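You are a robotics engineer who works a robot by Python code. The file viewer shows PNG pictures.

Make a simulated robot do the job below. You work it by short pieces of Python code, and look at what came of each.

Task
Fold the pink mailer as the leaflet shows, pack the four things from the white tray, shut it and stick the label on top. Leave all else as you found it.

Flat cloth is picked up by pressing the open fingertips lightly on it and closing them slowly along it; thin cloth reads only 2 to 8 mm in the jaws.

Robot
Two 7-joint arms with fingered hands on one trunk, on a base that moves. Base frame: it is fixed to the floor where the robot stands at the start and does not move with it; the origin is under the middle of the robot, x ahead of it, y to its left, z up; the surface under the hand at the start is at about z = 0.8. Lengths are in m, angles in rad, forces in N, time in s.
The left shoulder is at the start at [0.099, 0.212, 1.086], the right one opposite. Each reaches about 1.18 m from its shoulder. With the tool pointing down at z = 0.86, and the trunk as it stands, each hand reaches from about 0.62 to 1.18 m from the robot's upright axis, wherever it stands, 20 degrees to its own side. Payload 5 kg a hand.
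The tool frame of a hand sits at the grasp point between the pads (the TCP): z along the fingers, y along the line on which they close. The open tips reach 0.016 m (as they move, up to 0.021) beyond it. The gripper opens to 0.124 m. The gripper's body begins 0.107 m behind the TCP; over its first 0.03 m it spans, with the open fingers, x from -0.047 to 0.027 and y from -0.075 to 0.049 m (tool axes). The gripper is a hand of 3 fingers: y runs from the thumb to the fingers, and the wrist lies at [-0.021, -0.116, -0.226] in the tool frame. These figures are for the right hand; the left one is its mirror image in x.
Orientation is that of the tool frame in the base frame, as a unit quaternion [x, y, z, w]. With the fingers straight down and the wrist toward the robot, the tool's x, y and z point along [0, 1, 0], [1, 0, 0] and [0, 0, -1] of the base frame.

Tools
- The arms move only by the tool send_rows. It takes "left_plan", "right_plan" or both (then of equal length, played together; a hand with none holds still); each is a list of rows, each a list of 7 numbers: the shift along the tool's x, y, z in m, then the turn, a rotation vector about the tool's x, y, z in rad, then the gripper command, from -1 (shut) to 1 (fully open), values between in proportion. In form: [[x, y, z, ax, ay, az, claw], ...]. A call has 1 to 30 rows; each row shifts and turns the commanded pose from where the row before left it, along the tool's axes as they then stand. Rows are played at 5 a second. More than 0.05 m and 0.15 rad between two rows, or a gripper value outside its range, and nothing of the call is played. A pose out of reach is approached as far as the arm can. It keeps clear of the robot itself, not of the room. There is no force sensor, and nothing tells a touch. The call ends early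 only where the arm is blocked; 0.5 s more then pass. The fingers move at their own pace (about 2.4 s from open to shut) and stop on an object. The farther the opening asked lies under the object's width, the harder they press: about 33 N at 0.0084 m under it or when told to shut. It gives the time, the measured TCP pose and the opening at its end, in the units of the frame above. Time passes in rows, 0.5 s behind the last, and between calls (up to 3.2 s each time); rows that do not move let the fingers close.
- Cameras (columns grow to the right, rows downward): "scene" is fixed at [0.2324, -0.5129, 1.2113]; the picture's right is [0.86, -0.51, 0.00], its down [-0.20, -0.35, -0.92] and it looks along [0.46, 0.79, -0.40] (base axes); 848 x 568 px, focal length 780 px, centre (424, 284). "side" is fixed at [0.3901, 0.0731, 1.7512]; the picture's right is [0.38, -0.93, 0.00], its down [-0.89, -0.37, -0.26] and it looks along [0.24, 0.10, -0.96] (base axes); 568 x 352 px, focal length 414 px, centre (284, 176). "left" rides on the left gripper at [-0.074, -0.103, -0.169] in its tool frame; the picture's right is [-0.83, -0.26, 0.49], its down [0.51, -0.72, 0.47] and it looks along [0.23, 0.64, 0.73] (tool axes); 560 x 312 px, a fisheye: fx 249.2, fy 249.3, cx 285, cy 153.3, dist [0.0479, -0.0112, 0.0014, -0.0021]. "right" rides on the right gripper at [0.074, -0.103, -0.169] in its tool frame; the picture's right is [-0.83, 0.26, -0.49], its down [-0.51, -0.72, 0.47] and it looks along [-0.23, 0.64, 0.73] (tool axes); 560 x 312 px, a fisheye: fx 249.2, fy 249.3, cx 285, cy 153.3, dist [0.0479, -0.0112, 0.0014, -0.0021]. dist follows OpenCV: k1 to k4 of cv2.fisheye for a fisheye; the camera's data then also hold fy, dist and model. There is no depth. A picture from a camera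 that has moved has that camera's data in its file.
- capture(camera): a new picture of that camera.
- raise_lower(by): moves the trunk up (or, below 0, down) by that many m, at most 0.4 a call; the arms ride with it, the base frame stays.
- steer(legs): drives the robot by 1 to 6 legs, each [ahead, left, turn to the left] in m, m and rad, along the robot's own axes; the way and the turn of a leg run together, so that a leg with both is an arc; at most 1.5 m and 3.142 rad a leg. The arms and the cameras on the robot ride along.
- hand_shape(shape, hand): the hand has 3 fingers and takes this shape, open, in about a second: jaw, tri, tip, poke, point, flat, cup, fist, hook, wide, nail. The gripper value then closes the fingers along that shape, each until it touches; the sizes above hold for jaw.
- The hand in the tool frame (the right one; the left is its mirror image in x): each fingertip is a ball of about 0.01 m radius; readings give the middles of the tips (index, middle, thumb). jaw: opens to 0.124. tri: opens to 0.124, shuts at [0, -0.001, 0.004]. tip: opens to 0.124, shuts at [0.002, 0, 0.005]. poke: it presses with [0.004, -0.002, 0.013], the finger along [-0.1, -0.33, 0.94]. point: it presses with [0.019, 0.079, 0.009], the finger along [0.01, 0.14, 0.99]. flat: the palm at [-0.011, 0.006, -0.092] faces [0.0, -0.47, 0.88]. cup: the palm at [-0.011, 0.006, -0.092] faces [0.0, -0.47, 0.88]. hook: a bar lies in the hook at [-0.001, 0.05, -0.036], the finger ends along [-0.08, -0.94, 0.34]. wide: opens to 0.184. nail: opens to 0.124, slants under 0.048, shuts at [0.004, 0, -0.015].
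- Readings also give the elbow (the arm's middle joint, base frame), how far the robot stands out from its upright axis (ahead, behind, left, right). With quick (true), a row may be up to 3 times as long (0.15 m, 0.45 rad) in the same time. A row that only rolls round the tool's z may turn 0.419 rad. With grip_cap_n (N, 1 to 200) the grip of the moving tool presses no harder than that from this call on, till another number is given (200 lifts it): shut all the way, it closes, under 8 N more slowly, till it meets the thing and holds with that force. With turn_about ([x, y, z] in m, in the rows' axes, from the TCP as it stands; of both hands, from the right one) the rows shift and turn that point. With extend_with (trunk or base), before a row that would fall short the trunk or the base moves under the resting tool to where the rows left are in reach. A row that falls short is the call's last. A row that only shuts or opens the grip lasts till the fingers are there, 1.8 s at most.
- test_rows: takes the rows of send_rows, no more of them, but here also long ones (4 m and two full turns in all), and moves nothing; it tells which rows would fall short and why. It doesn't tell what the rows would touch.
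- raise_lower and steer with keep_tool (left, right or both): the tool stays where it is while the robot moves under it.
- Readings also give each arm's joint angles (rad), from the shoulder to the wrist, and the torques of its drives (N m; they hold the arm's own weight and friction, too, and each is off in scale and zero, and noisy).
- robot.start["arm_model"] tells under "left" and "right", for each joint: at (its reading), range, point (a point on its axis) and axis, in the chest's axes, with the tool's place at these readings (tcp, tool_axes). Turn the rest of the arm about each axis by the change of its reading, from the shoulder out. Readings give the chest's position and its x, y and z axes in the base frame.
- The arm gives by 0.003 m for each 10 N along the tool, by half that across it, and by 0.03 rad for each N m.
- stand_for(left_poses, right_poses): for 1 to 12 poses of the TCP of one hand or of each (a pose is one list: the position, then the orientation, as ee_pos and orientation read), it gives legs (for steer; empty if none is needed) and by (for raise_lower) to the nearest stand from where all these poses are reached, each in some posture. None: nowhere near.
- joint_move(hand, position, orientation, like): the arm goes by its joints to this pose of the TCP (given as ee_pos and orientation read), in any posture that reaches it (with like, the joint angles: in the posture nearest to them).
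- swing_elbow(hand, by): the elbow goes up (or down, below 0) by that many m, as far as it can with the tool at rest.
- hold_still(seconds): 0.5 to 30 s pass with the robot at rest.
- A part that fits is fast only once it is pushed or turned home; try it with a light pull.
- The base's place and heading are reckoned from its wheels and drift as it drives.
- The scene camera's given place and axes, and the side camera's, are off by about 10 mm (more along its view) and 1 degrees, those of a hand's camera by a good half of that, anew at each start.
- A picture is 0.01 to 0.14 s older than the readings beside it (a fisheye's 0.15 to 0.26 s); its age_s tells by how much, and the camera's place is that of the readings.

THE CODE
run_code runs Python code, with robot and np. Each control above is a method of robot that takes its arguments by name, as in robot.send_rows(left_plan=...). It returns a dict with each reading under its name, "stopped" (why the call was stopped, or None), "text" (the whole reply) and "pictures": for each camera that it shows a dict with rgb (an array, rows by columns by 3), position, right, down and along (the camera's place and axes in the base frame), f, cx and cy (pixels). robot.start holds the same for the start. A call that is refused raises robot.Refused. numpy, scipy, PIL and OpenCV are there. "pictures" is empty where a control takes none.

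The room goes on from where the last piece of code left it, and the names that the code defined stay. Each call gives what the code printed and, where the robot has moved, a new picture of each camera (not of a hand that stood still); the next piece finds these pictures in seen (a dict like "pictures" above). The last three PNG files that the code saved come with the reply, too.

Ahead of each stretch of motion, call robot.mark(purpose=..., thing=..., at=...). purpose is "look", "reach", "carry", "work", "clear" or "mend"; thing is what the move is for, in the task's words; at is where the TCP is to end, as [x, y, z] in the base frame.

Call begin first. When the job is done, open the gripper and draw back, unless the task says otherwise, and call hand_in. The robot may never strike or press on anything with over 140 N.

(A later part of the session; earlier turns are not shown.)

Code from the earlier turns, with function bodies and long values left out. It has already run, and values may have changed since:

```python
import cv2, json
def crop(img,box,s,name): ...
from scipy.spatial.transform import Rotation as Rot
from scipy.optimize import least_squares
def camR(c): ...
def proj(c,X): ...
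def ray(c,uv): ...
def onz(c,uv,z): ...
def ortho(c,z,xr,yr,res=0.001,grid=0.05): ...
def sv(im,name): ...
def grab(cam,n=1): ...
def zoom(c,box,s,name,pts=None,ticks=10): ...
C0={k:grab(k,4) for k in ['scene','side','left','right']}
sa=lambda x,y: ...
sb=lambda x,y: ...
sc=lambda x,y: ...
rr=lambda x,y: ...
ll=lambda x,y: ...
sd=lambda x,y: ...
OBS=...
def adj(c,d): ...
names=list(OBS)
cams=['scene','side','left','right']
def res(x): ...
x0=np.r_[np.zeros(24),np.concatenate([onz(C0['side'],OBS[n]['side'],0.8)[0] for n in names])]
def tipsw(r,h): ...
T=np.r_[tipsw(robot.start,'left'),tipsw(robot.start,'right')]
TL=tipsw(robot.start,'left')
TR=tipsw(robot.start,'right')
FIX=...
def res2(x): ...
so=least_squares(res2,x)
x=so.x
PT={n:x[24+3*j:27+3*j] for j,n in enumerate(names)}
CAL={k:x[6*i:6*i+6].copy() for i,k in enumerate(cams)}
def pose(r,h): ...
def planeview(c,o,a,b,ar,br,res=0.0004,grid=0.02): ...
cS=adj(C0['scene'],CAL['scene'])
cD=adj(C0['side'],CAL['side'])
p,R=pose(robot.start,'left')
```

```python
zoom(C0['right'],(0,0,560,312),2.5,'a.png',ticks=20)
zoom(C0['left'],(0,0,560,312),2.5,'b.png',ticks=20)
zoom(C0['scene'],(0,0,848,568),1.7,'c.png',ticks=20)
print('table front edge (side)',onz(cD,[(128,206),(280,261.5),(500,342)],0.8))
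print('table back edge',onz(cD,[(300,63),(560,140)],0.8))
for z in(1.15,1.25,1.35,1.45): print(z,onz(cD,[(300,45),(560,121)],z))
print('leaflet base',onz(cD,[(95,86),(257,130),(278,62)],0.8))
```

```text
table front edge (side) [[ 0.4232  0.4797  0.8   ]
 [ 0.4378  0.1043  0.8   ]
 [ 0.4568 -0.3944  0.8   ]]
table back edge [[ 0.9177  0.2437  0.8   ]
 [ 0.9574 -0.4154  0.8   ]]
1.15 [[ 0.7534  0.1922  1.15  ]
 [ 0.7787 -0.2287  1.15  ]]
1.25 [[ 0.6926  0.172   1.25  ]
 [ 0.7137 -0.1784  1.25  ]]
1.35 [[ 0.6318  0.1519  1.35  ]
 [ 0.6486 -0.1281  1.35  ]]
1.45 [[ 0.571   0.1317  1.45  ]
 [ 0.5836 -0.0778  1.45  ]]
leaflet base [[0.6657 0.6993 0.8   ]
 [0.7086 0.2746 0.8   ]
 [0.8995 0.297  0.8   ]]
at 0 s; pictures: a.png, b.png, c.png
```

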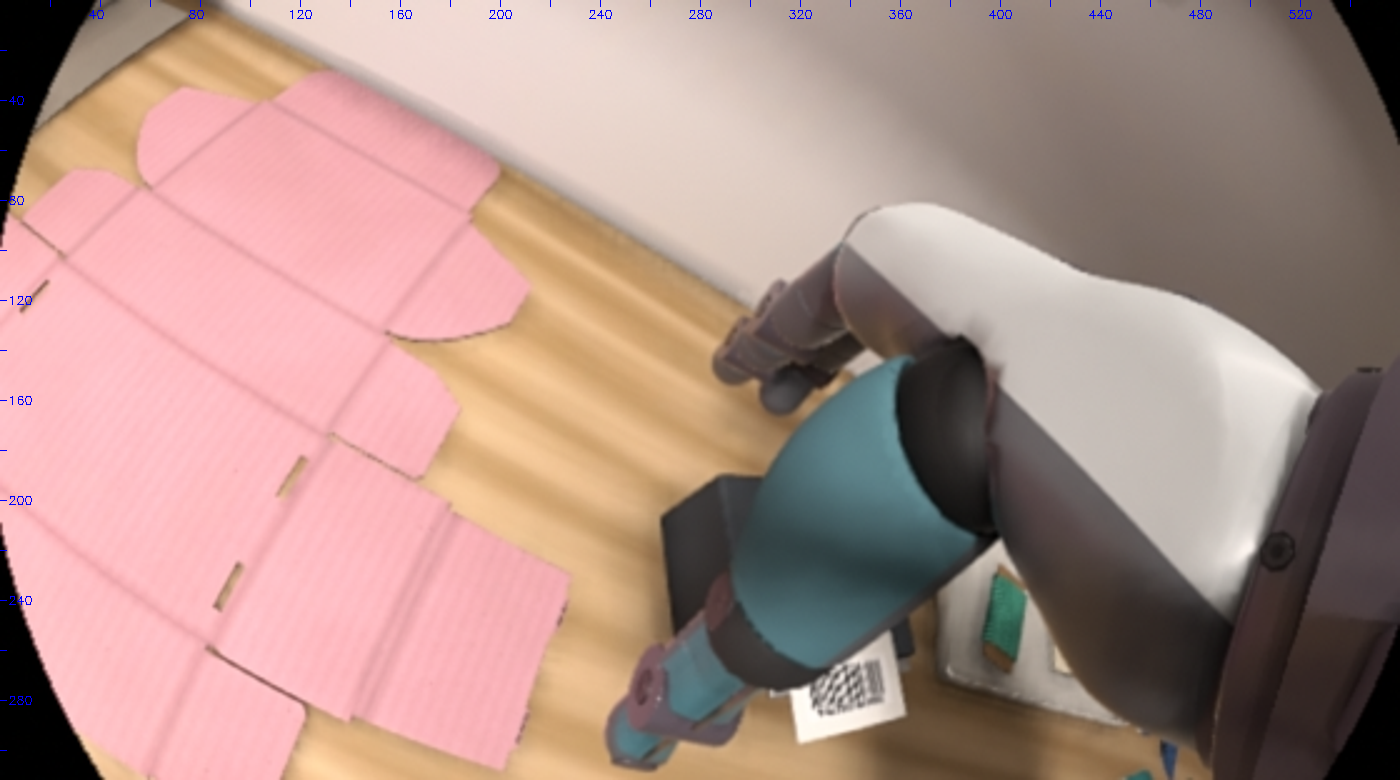

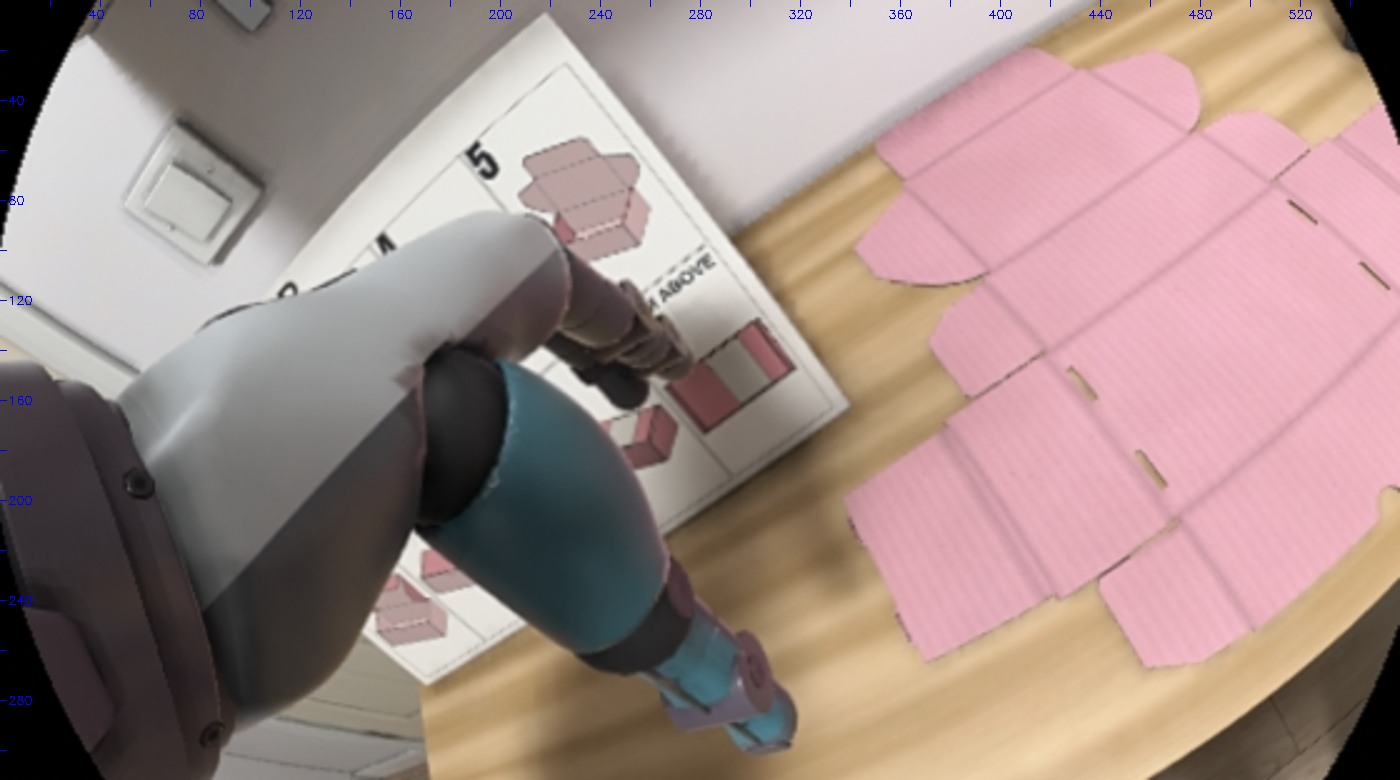

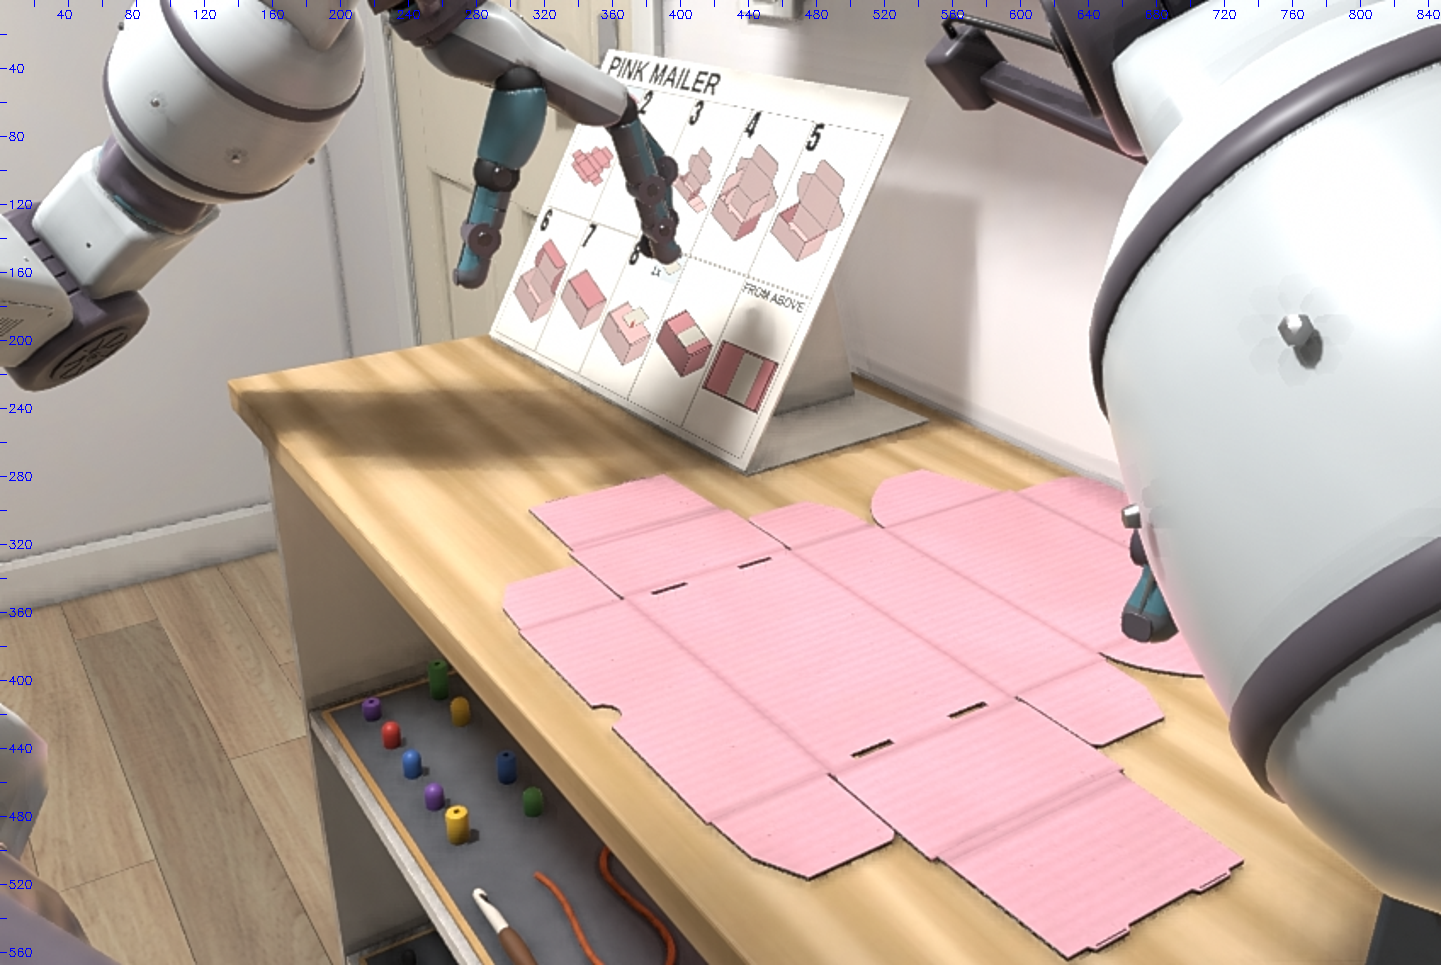

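```python
AM=robot.start['arm_model']
def fk(h,q,chest):
    m=AM[h]; R=np.eye(3); t=np.zeros(3); pts=[]; axs=[]
    for i in range(7):
        p=np.array(m['point'][i]); a=np.array(m['axis'][i]); a=a/np.linalg.norm(a)
        pts.append(R@p+t); axs.append(R@a)
        Ri=Rot.from_rotvec(a*(q[i]-m['at'][i])).as_matrix()
        t=R@(p-Ri@p)+t; R=R@Ri
    cp,cR=chest
    return cR@(R@np.array(m['tcp'])+t)+cp, cR@R@np.array(m['tool_axes']).T, np.array(pts)@cR.T+cp, np.array(axs)@cR.T
def chest_of(r): return np.array(r['chest position']),np.array(r['chest axes']).T
ch0=chest_of(robot.start)
for h in('left','right'):
    p,R,pts,ax=fk(h,AM[h]['at'],ch0); print(p,pose(robot.start,h)[0]); print(R); print(pts); print(ax)
def ik(h,p,R,q0,chest,w0=0.02,wl=0.05):
    lo,hi=np.array(AM[h]['range']).T; q0=np.clip(q0,lo+0.02,hi-0.02)
    def f(q):
        pp,RR,pts,_=fk(h,q,chest)
        return np.r_[(pp-p)*30,Rot.from_matrix(RR@R.T).as_rotvec()*8,w0*(q-q0),wl*((q-(lo+hi)/2)/((hi-lo)/2))**5]
    s=least_squares(f,q0,bounds=(lo+0.01,hi-0.01),max_nfev=60); q=s.x
    pp,RR,pts,_=fk(h,q,chest)
    return q,np.linalg.norm(pp-p),np.linalg.norm(Rot.from_matrix(RR@R.T).as_rotvec()),pts
Rdown=np.array([[0,1,0],[1,0,0],[0,0,-1.]]).T
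def rx(d): return Rot.from_euler('x',d,degrees=True).as_matrix()
def ry(d): return Rot.from_euler('y',d,degrees=True).as_matrix()
def rz(d): return Rot.from_euler('z',d,degrees=True).as_matrix()
def ori(yaw,pitch=0,roll=0):
    # yaw of the finger side (ccw), pitch: tool z swings toward tool y (forward), roll about the horizontal forward axis
    return rz(yaw)@rx(roll)@ry(-pitch)@Rdown
cL=adj(C0['left'],CAL['left']); d=ray(cL,(100,12))[0]; o=cL['position']; print('bracket foot',o+d*(0.91-o[0])/d[0])
tests={'Lhold-90':('left',[0.47,0.08,0.815],ori(-90)),'Lhold-60':('left',[0.47,0.08,0.815],ori(-60)),'Lhold0':('left',[0.47,0.08,0.815],ori(0)),
'Lside30':('left',[0.47,0.10,0.815],ori(-90,30)),'Lside60':('left',[0.47,0.20,0.85],ori(-90,60)),'Lfront60':('left',[0.35,0.05,0.75],ori(0,60)),
'Rfront70':('right',[0.32,0.0,0.72],ori(0,70)),'Rfront90':('right',[0.35,0.0,0.86],ori(0,90)),'Rside45':('right',[0.56,-0.1,0.82],ori(90,45)),'Rside0':('right',[0.47,-0.06,0.84],ori(90,0)),
'Rtray':('right',[0.8,-0.6,0.82],ori(0,0))}
for bx in(0,-0.15,-0.25,-0.35,-0.45):
    ch=(ch0[0]+[bx,0,0],ch0[1]); print('base',bx)
    for n,(h,p,R) in tests.items():
        q,ep,er,pts=ik(h,np.array(p),R,np.array(AM[h]['at']),ch); print('  ',n,np.round(q,2),round(ep,3),round(er,2),'elbow',np.round(pts[3],2))
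```

```text
[0.5936 0.3239 0.9736] [0.5938 0.3243 0.9739]
[[-0.0003  1.     -0.0001]
 [ 1.      0.0003 -0.0001]
 [-0.0001 -0.0001 -1.    ]]
[[0.099  0.1279 1.0869]
 [0.099  0.2117 1.0869]
 [0.1438 0.3358 1.0303]
 [0.279  0.6225 0.9165]
 [0.363  0.5472 1.009 ]
 [0.4778 0.3452 1.1991]
 [0.5109 0.3452 1.1553]]
[[ 0.     -1.      0.    ]
 [ 0.7843  0.      0.6204]
 [-0.3116 -0.8647  0.3939]
 [ 0.4027 -0.4956 -0.7695]
 [-0.3826  0.6726 -0.6334]
 [-0.5589 -0.7144 -0.4211]
 [-0.6017 -0.0001  0.7987]]
[ 0.6584 -0.2178  0.96  ] [ 0.6594 -0.218   0.9589]
[[-0.0002  1.      0.0005]
 [ 1.      0.0002 -0.0001]
 [-0.0001  0.0005 -1.    ]]
[[ 0.099  -0.128   1.0869]
 [ 0.099  -0.2117  1.0869]
 [ 0.1734 -0.3266  1.0437]
 [ 0.3766 -0.5812  0.9579]
 [ 0.4524 -0.4808  1.0316]
 [ 0.5425 -0.2392  1.1854]
 [ 0.5757 -0.2392  1.1415]]
[[ 0.     -1.      0.    ]
 [-0.5022  0.     -0.8647]
 [ 0.518  -0.8007 -0.3009]
 [-0.2194 -0.4644  0.858 ]
 [ 0.3004  0.8046  0.5123]
 [-0.6597  0.5632 -0.4976]
 [ 0.6022  0.     -0.7983]]
bracket foot [0.91   0.4416 1.1785]
base 0
   Lhold-90 [ 1.29  0.85 -0.66  2.42  1.48 -1.45 -0.3 ] 0.0 0.0 elbow [0.33 0.56 0.84]
   Lhold-60 [ 1.2   0.8  -0.58  2.5   1.17 -1.52  0.19] 0.013 0.04 elbow [0.31 0.54 0.81]
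   Lhold0 [ 1.97  0.73 -1.45  2.5   0.93 -1.82  1.65] 0.045 0.15 elbow [0.47 0.51 1.  ]
   Lside30 [ 0.73  0.65 -0.06  2.34  1.74 -1.38 -0.74] 0.0 0.0 elbow [0.17 0.5  0.71]
   Lside60 [ 0.58  0.37  0.36  2.12  2.18 -1.59 -0.98] 0.0 0.0 elbow [0.11 0.4  0.65]
   Lfront60 [ 0.09  0.63 -1.04  2.5  -1.83 -1.1   1.48] 0.003 0.01 elbow [-0.09  0.47  0.73]
   Rfront70 [ 2.48 -0.39 -2.5   2.5  -2.31  2.    0.01] 0.129 0.67 elbow [ 0.52 -0.01  1.18]
   Rfront90 [ 2.96 -0.39 -2.17  2.5  -1.9   2.   -0.03] 0.16 0.75 elbow [ 0.43 -0.    1.37]
   Rside45 [ 2.46  1.11 -2.34  2.07 -2.85 -0.7  -2.24] 0.0 0.0 elbow [ 0.33 -0.63  1.12]
   Rside0 [ 2.96  0.72 -2.51  2.5  -1.72  0.28 -2.99] 0.019 0.11 elbow [ 0.39 -0.51  1.32]
   Rtray [ 1.72  1.31 -1.05  1.52 -1.82  0.98 -2.92] 0.0 0.0 elbow [ 0.24 -0.67  1.03]
base -0.15
   Lhold-90 [ 1.45  0.72 -0.72  2.04  1.52 -1.49 -0.52] 0.0 0.0 elbow [0.24 0.51 0.85]
   Lhold-60 [ 1.39  0.76 -0.7   2.2   1.19 -1.42  0.04] 0.0 0.0 elbow [0.22 0.53 0.84]
   Lhold0 [ 1.76  0.79 -1.21  2.35  0.72 -1.71  1.36] 0.0 0.0 elbow [0.28 0.53 0.94]
   Lside30 [ 1.04  0.6  -0.24  1.97  1.75 -1.42 -0.84] 0.0 0.0 elbow [0.14 0.47 0.73]
   Lside60 [ 0.88  0.42  0.16  1.78  2.12 -1.57 -1.06] 0.0 0.0 elbow [0.09 0.41 0.68]
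   Lfront60 [ 0.62  0.68 -1.11  2.45 -1.35 -1.25  1.36] 0.0 0.0 elbow [-0.04  0.49  0.69]
   Rfront70 [-0.01  0.27 -0.24  2.32 -2.85 -0.21 -2.99] 0.071 0.55 elbow [-0.3  -0.33  0.7 ]
   Rfront90 [ 2.93 -0.39 -2.56  2.5  -2.38  2.    0.02] 0.098 0.55 elbow [ 0.29 -0.01  1.35]
   Rside45 [ 2.4   0.88 -2.27  1.67 -2.76 -0.89 -2.18] 0.0 0.0 elbow [ 0.27 -0.56  1.13]
   Rside0 [ 2.93  0.59 -2.56  2.25 -1.72  0.17 -2.99] 0.033 0.25 elbow [ 0.27 -0.46  1.34]
   Rtray [ 2.27  1.   -1.8   1.07 -1.57  0.78 -2.99] 0.007 0.05 elbow [ 0.24 -0.6   1.1 ]
base -0.25
   Lhold-90 [ 1.56  0.62 -0.75  1.75  1.52 -1.52 -0.67] 0.0 0.0 elbow [0.19 0.47 0.87]
   Lhold-60 [ 1.48  0.66 -0.71  1.93  1.2  -1.42 -0.12] 0.0 0.0 elbow [0.16 0.48 0.85]
   Lhold0 [ 1.69  0.7  -1.08  2.1   0.69 -1.65  1.15] 0.0 0.0 elbow [0.2  0.5  0.91]
   Lside30 [ 1.24  0.54 -0.34  1.69  1.76 -1.44 -0.95] 0.0 0.0 elbow [0.11 0.45 0.76]
   Lside60 [ 1.1   0.4   0.07  1.5   2.08 -1.61 -1.13] 0.0 0.0 elbow [0.08 0.4  0.71]
   Lfront60 [ 0.86  0.68 -1.12  2.33 -1.14 -1.26  1.4 ] 0.0 0.0 elbow [-0.05  0.49  0.71]
   Rfront70 [ 0.23  0.25 -0.25  2.21 -2.85 -0.09 -2.99] 0.059 0.53 elbow [-0.3  -0.32  0.65]
   Rfront90 [ 0.39  0.26 -0.25  2.25 -2.85 -0.23 -2.99] 0.067 0.55 elbow [-0.23 -0.33  0.63]
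   Rside45 [ 2.34  0.71 -2.25  1.33 -2.72 -1.06 -2.11] 0.0 0.0 elbow [ 0.23 -0.5   1.12]
   Rside0 [ 2.87  0.53 -2.56  2.07 -1.74  0.11 -2.99] 0.041 0.35 elbow [ 0.2  -0.44  1.33]
   Rtray [ 2.23  0.79 -1.79  0.77 -1.57  0.73 -2.99] 0.026 0.15 elbow [ 0.21 -0.53  1.09]
base -0.35
   Lhold-90 [ 1.67  0.49 -0.78  1.42  1.5  -1.55 -0.85] 0.0 0.0 elbow [0.14 0.42 0.89]
   Lhold-60 [ 1.57  0.53 -0.71  1.63  1.2  -1.42 -0.29] 0.0 0.0 elbow [0.11 0.43 0.86]
   Lhold0 [ 1.62  0.54 -0.9   1.84  0.6  -1.62  0.9 ] 0.0 0.0 elbow [0.12 0.44 0.87]
   Lside30 [ 1.42  0.44 -0.39  1.36  1.74 -1.5  -1.09] 0.0 0.0 elbow [0.08 0.41 0.8 ]
   Lside60 [ 1.33  0.38 -0.04  1.15  2.05 -1.65 -1.27] 0.0 0.0 elbow [0.06 0.39 0.77]
   Lfront60 [ 0.96  0.62 -1.01  2.17 -1.   -1.14  1.42] 0.0 0.0 elbow [-0.1   0.46  0.71]
   Rfront70 [ 0.45  0.23 -0.28  2.05 -2.85 -0.04 -2.99] 0.05 0.5 elbow [-0.3  -0.31  0.62]
   Rfront90 [ 0.6   0.24 -0.28  2.06 -2.85 -0.22 -2.99] 0.055 0.52 elbow [-0.23 -0.31  0.62]
   Rside45 [ 2.24  0.49 -2.24  0.88 -2.68 -1.28 -2.01] 0.0 0.0 elbow [ 0.18 -0.41  1.08]
   Rside0 [ 2.81  0.47 -2.56  1.88 -1.76  0.05 -2.99] 0.048 0.45 elbow [ 0.12 -0.41  1.31]
   Rtray [ 2.19  0.61 -1.8   0.51 -1.57  0.63 -2.99] 0.063 0.27 elbow [ 0.16 -0.46  1.07]
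base -0.45
   Lhold-90 [ 1.82  0.33 -0.8   0.99  1.48 -1.56 -1.07] 0.0 0.0 elbow [0.09 0.34 0.94]
   Lhold-60 [ 1.69  0.39 -0.69  1.27  1.18 -1.41 -0.49] 0.0 0.0 elbow [0.06 0.37 0.89]
   Lhold0 [ 1.69  0.43 -0.88  1.53  0.59 -1.5   0.75] 0.0 0.0 elbow [0.05 0.39 0.89]
   Lside30 [ 1.64  0.31 -0.4   0.91  1.67 -1.57 -1.29] 0.0 0.0 elbow [0.06 0.34 0.87]
   Lside60 [ 1.67  0.32 -0.14  0.56  1.98 -1.76 -1.52] 0.0 0.0 elbow [0.06 0.36 0.88]
   Lfront60 [ 1.11  0.57 -1.    1.97 -0.91 -1.05  1.47] 0.0 0.0 elbow [-0.14  0.44  0.72]
   Rfront70 [ 0.66  0.21 -0.31  1.85 -2.85 -0.04 -2.99] 0.042 0.47 elbow [-0.3  -0.3   0.62]
   Rfront90 [ 0.8   0.21 -0.31  1.83 -2.85 -0.27 -2.99] 0.046 0.49 elbow [-0.24 -0.3   0.63]
   Rside45 [ 2.04  0.2  -2.12  0.16 -2.74 -1.54 -1.83] 0.02 0.07 elbow [ 0.11 -0.28  0.99]
   Rside0 [ 2.53  0.29 -2.56  1.02 -2.85 -0.98 -1.78] 0.012 0.24 elbow [ 0.1  -0.33  1.21]
   Rtray [ 2.15  0.49 -1.81  0.34 -1.57  0.5  -2.99] 0.122 0.38 elbow [ 0.09 -0.41  1.06]
at 0 s; pictures: none, as the robot has not moved
```

```python
S=np.array([PT[n] for n in('slotRF','slotRB','slotLF','slotLB')]); c0=S.mean(0)
vv=(PT['inLB']+PT['inLF']-PT['inRB']-PT['inRF']); yaw0=np.degrees(np.arctan2(-vv[0],vv[1])); print(c0,yaw0)
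Rb=rz(yaw0); c0[2]=0.802
for n in PT: print(n,np.round((PT[n]-c0)@Rb*1000,1))
cR=adj(C0['right'],CAL['right'])
sv(planeview(cS,c0,-Rb[:,1],-Rb[:,0],(-0.28,0.28),(-0.34,0.2),0.0005),'a.png')
sv(planeview(cR,c0,-Rb[:,1],-Rb[:,0],(-0.28,0.28),(-0.34,0.2),0.0005),'b.png')
def tri(obs):
    A=np.zeros((3,3)); b=np.zeros(3)
    for c,uv in obs:
        d=ray(c,uv)[0]; M=np.eye(3)-np.outer(d,d); A+=M; b+=M@c['position']
    X=np.linalg.solve(A,b); return X,[round(float(np.linalg.norm(proj(c,X)[0]-uv)),1) for c,uv in obs]
print('sphere',tri([(cS,(138,52)),(cD,(69,182))]))
print('leaflet top',tri([(cS,(535,57)),(cL,(218,5))]))
```

```text
[0.6092 0.0433 0.8023] 2.6482590443613603
slotRF [ -32.6 -101.9    0.4]
slotRB [  32.  -102.2    0.3]
slotLF [-32.1 102.2   0.4]
slotLB [ 32.7 101.9   0.3]
inRB [  55.4 -259.1   -1. ]
inRF [ -56.  -259.1   -0.5]
inLB [ 54.9 257.5   1.4]
inLF [-55.5 257.4   0.9]
flapL [225.  160.2   0.1]
flapR [ 222.4 -160.2    1. ]
earRB [ 115.7 -162.8   -0.8]
earRF [-116.6 -161.5   -0.8]
earLF [-115.9  162.3    1.1]
outRB [  62.7 -182.    -1.1]
outRF [ -62.9 -182.2   -1.3]
outLB [ 62.9 181.6  -0.5]
outLF [-62.4 182.2   0.7]
lidL [137.1  97.   -0.7]
lidR [136.3 -98.4  -0.5]
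leaf [109.  225.8  -0.6]
tuckL [255.1  91.3   0.8]
tuckR [255.7 -93.1  -0.5]
sphere (array([0.4138, 0.4676, 1.0823]), [0.9, 0.6])
leaflet top (array([0.8554, 0.2901, 1.0638]), [1.0, 0.8])
at 0 s; pictures: a.png, b.png
```

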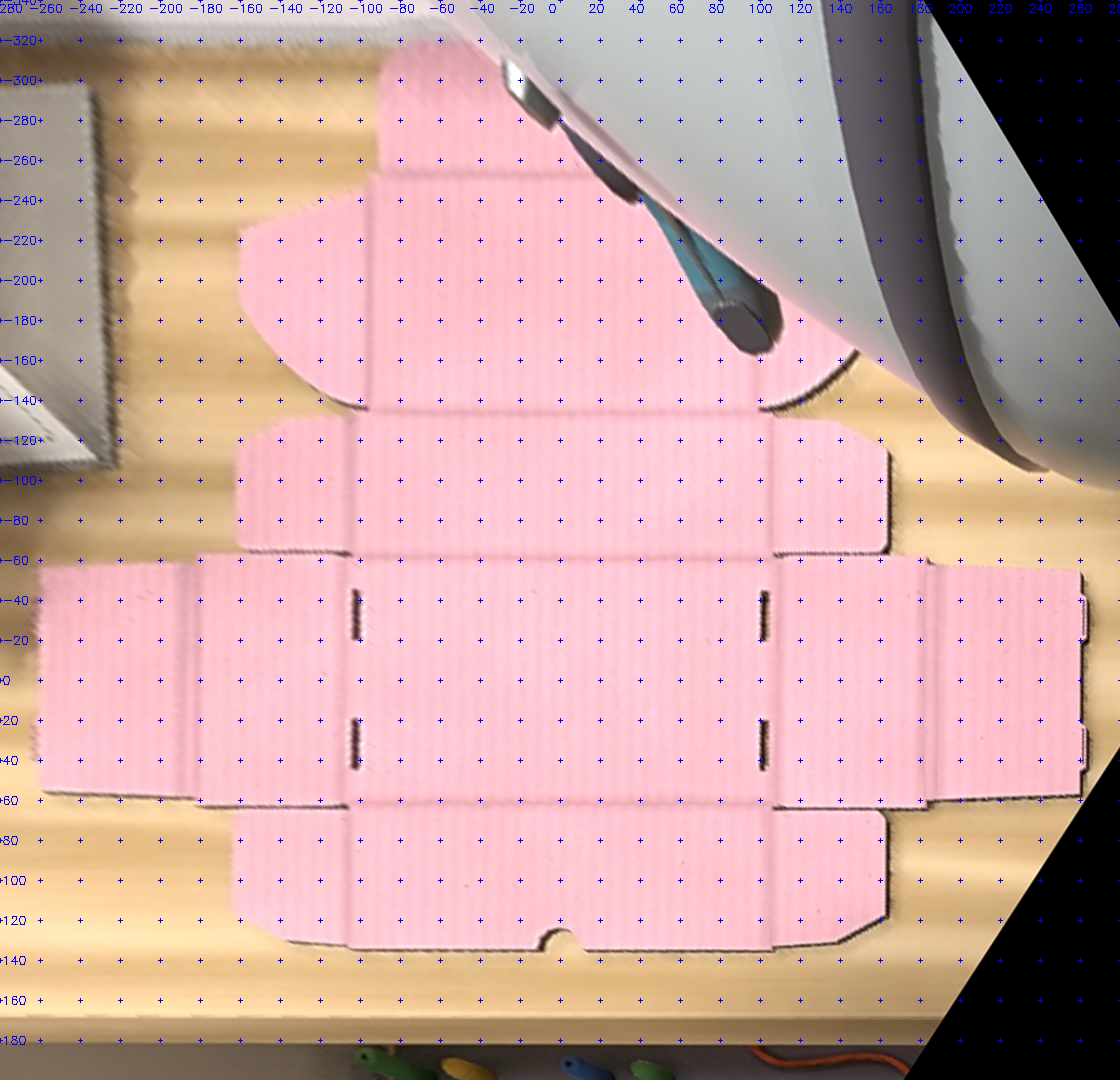

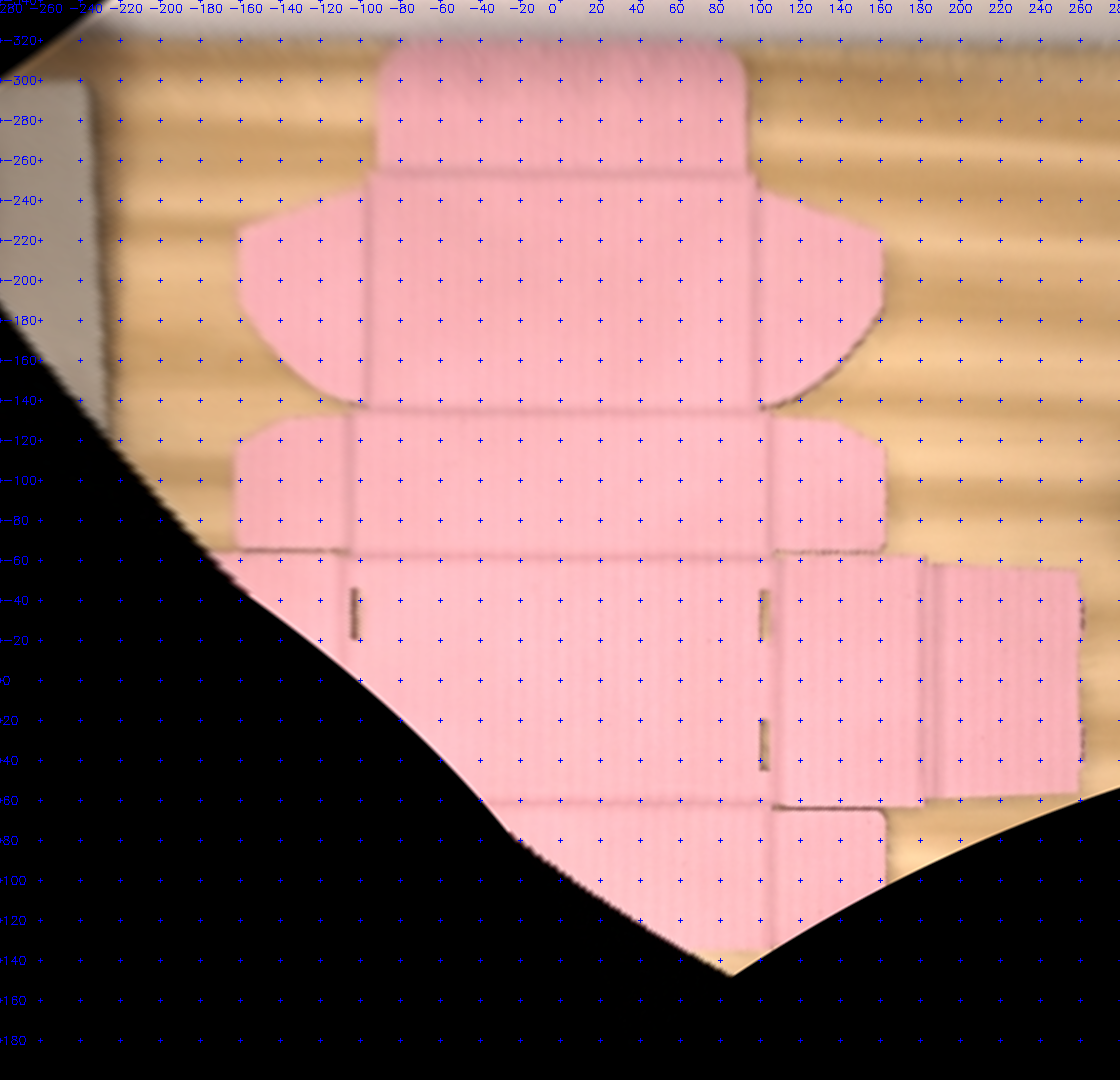

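```python
ZT=0.800
def T4(R=np.eye(3),p=(0,0,0)):
    T=np.eye(4); T[:3,:3]=R; T[:3,3]=p; return T
def hinge(pt,ax,deg):
    R=Rot.from_rotvec(np.array(ax,float)*np.radians(deg)).as_matrix(); pt=np.array([pt[0],pt[1],0])/1000; return T4(R,pt-R@pt)
PAN={'base':(None,None,None,[(-61.3,-108.5),(61.3,-108.5),(61.3,108.5),(-61.3,108.5)]),
'front':('base',(-61.3,0),(0,1,0),[(-61.3,-105),(-61.3,105),(-134.5,105),(-134.5,-105)]),
'back':('base',(61.3,0),(0,-1,0),[(61.3,-105),(134.7,-105),(134.7,105),(61.3,105)]),
'lid':('back',(134.7,0),(0,-1,0),[(134.7,-96.7),(253.5,-96.7),(253.5,96.7),(134.7,96.7)]),
'tuck':('lid',(253.5,0),(0,-1,0),[(253.5,-92),(305,-92),(316,-87),(320,-76),(320,76),(316,87),(305,92),(253.5,92)])}
for s,n in((1,'L'),(-1,'R')):
    PAN['ef'+n]=('front',(0,s*105),(s,0,0),[(-64,s*105),(-64,s*162.5),(-116,s*162.5),(-131,s*139),(-132.5,s*105)])
    PAN['eb'+n]=('back',(0,s*105),(s,0,0),[(64,s*105),(64,s*162.5),(116,s*162.5),(131,s*139),(132.5,s*105)])
    PAN['out'+n]=('base',(0,s*108.5),(s,0,0),[(-63,s*108.5),(63,s*108.5),(63,s*182),(-63,s*182)])
    PAN['top'+n]=('out'+n,(0,s*182),(s,0,0),[(-59,s*182),(59,s*182),(59,s*188.5),(-59,s*188.5)])
    PAN['in'+n]=('top'+n,(0,s*188.5),(s,0,0),[(-59,s*188.5),(59,s*188.5),(55.5,s*258.5),(-55.5,s*258.5)])
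    PAN['fl'+n]=('lid',(0,s*96.7),(s,0,0),[(136,s*96.7),(139,s*113),(149,s*131),(167,s*148),(192,s*160.5),(224,s*160.5),(246,s*96.7)])
def boxT(B):
    T={'base':T4(rz(B['yaw'])@rx(B.get('rx',0))@ry(B.get('ry',0)),[B['x'],B['y'],B.get('z',ZT+0.001)])}
    for n,(par,pt,ax,_) in PAN.items():
        if par: T[n]=T[par]@hinge(pt,ax,B.get(n,0))
    return T
def bp(B,n,u,v,w=0):
    return (boxT(B)[n]@np.array([u/1000,v/1000,w/1000,1]))[:3]
def polys(B):
    T=boxT(B); return {n:(np.c_[np.array(PAN[n][3])/1000,np.zeros(len(PAN[n][3])),np.ones(len(PAN[n][3]))]@T[n].T)[:,:3] for n in PAN}
def chain(pts,rs,step=0.006):
    out=[]
    for a,b,ra,rb in zip(pts[:-1],pts[1:],rs[:-1],rs[1:]):
        a=np.array(a,float);b=np.array(b,float); n=max(2,int(np.linalg.norm(b-a)/step)+1)
        for t in np.linspace(0,1,n): out.append(np.r_[a+(b-a)*t,ra+(rb-ra)*t])
    return np.array(out)
def jawtips(g):
    y=0.0105+g/2; f=g/0.124
    return np.array([[0.008+0.001*f,y-0.001*f,0.005-0.001*f+0.018*f*(1-f)],[-0.016,y,0.005+0.018*f*(1-f)],[0,-y,0.004-0.002*f+0.018*f*(1-f)]])
def handmodel(h,shape,g=0.124):
    H={}
    if shape=='jaw':
        t=jawtips(g); f=g/0.124
        for n,tp,kx in(('index',t[0],0.010),('middle',t[1],-0.016)):
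            H[n]=chain([(kx,0.047,-0.09),(tp[0],0.047+(0.066-0.047)*f-0.008*(1-f),-0.039),(tp[0],tp[1]+0.002*f+0.009*(1-f),tp[2]-0.016),tp],[0.012,0.012,0.011,0.0105])
        tp=t[2]; H['thumb']=chain([(0,-0.03,-0.112),(0,-0.046*f-0.030*(1-f),-0.058),(0,-0.061*f-0.02*(1-f),tp[2]-0.021),tp],[0.019,0.015,0.012,0.0105])
    elif shape=='point':
        H['index']=chain([(0.012,0.047,-0.09),(0.017,0.068,-0.043),PTIP],[0.012,0.012,0.0105])
        H['middle']=chain([(-0.016,0.042,-0.09),(-0.016,0.025,-0.043),(-0.016,-0.005,-0.055)],[0.012,0.012,0.011])
        H['thumb']=chain([(0,-0.03,-0.112),(0.02,-0.02,-0.058),(0.02,0.015,-0.024)],[0.019,0.015,0.0105])
    H['palm']=np.r_[chain([(-0.02,-0.06,-0.145),(-0.02,0.035,-0.100)],[0.024,0.016],0.012),chain([(0.008,-0.06,-0.145),(0.012,0.035,-0.100)],[0.022,0.016],0.012)]
    H['wrist']=chain([(-0.021,-0.092,-0.194),(-0.021,-0.135,-0.251)],[0.048,0.052],0.02)
    H['cam']=chain([(0.02,-0.1,-0.19),(0.078,-0.112,-0.18)],[0.012,0.024],0.015)
    if h=='left':
        for k in H: H[k]=H[k]*[-1,1,1,1]
    return H
PTIP=np.array([0.019,0.0776,-0.001])
def handw(h,p,R,shape,g=0.124):
    return {k:np.c_[v[:,:3]@R.T+p,v[:,3]] for k,v in handmodel(h,shape,g).items()}
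def dpoly(X,poly):
    a=poly; b=np.roll(poly,-1,0); n=np.cross(a-a.mean(0),b-a.mean(0)).sum(0); n/=np.linalg.norm(n)
    e=b-a; D=X[:,None,:]-a[None]; t=np.clip((D*e).sum(-1)/(e*e).sum(-1),0,1)
    de=np.linalg.norm(D-t[...,None]*e,axis=-1).min(1)
    ins=((np.cross(e[None],D)@n)>=0).all(1)
    return np.where(ins,np.abs((X-a[0])@n),de)
EDGE0=np.array([0.4378,0.1043,ZT]); TU=rz(2.25)[:,0]; TV=rz(2.25)[:,1]
def dtable(X):
    a=-(X-EDGE0)@TU; b=X[:,2]-ZT
    return np.where((a>0)&(b>0),np.hypot(a,b),np.maximum(a,b))
def clear(Hw,B,thr=0.004,skip=()):
    out={}; Pl=polys(B) if B else {}
    for k,v in Hw.items():
        d=(dtable(v[:,:3])-v[:,3]).min()
        if d<thr: out[k+'/table']=round(d*1000,1)
        for n,pl in Pl.items():
            if n in skip: continue
            d=(dpoly(v[:,:3],pl)-v[:,3]).min()-0.001
            if d<thr: out[k+'/'+n]=round(d*1000,1)
    return out
def overlay(c,box,s,name,B=None,hands=(),pts=None,only=None):
    im=zoom(c,box,s,None,ticks=20).copy(); o=np.array(box[:2])
    if B:
        for n,pl in polys(B).items():
            if only and n not in only: continue
            L=np.concatenate([np.linspace(a,b,8) for a,b in zip(pl,np.roll(pl,-1,0))])
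            cv2.polylines(im,[((proj(c,L)-o)*s).round().astype(np.int32)],True,(0,90,255),1,cv2.LINE_AA)
    for Hw in hands:
        for k,v in Hw.items():
            for q in v[::2]:
                uv=(proj(c,q[:3])[0]-o)*s; r=q[3]/np.linalg.norm(q[:3]-c['position'])*c['f']*s
                if np.abs(uv).max()<5000: cv2.circle(im,tuple(uv.round().astype(int).tolist()),int(r),(0,200,0),1,cv2.LINE_AA)
    if pts is not None:
        for uv in (proj(c,pts)-o)*s: cv2.drawMarker(im,tuple(uv.round().astype(int).tolist()),(255,0,0),cv2.MARKER_CROSS,9,1)
    if name: sv(im,name)
    return im
B=dict(x=c0[0],y=c0[1],yaw=yaw0)
Hs=[handw(h,*pose(robot.start,h),'jaw') for h in('left','right')]
overlay(cS,(180,0,780,568),2,'a.png',B,Hs[:1]); overlay(cD,(0,40,568,352),2.5,'b.png',B,Hs); overlay(cR,(0,0,560,312),2.5,'c.png',B,Hs[1:])
```

```text
at 0 s; pictures: a.png, b.png, c.png
```

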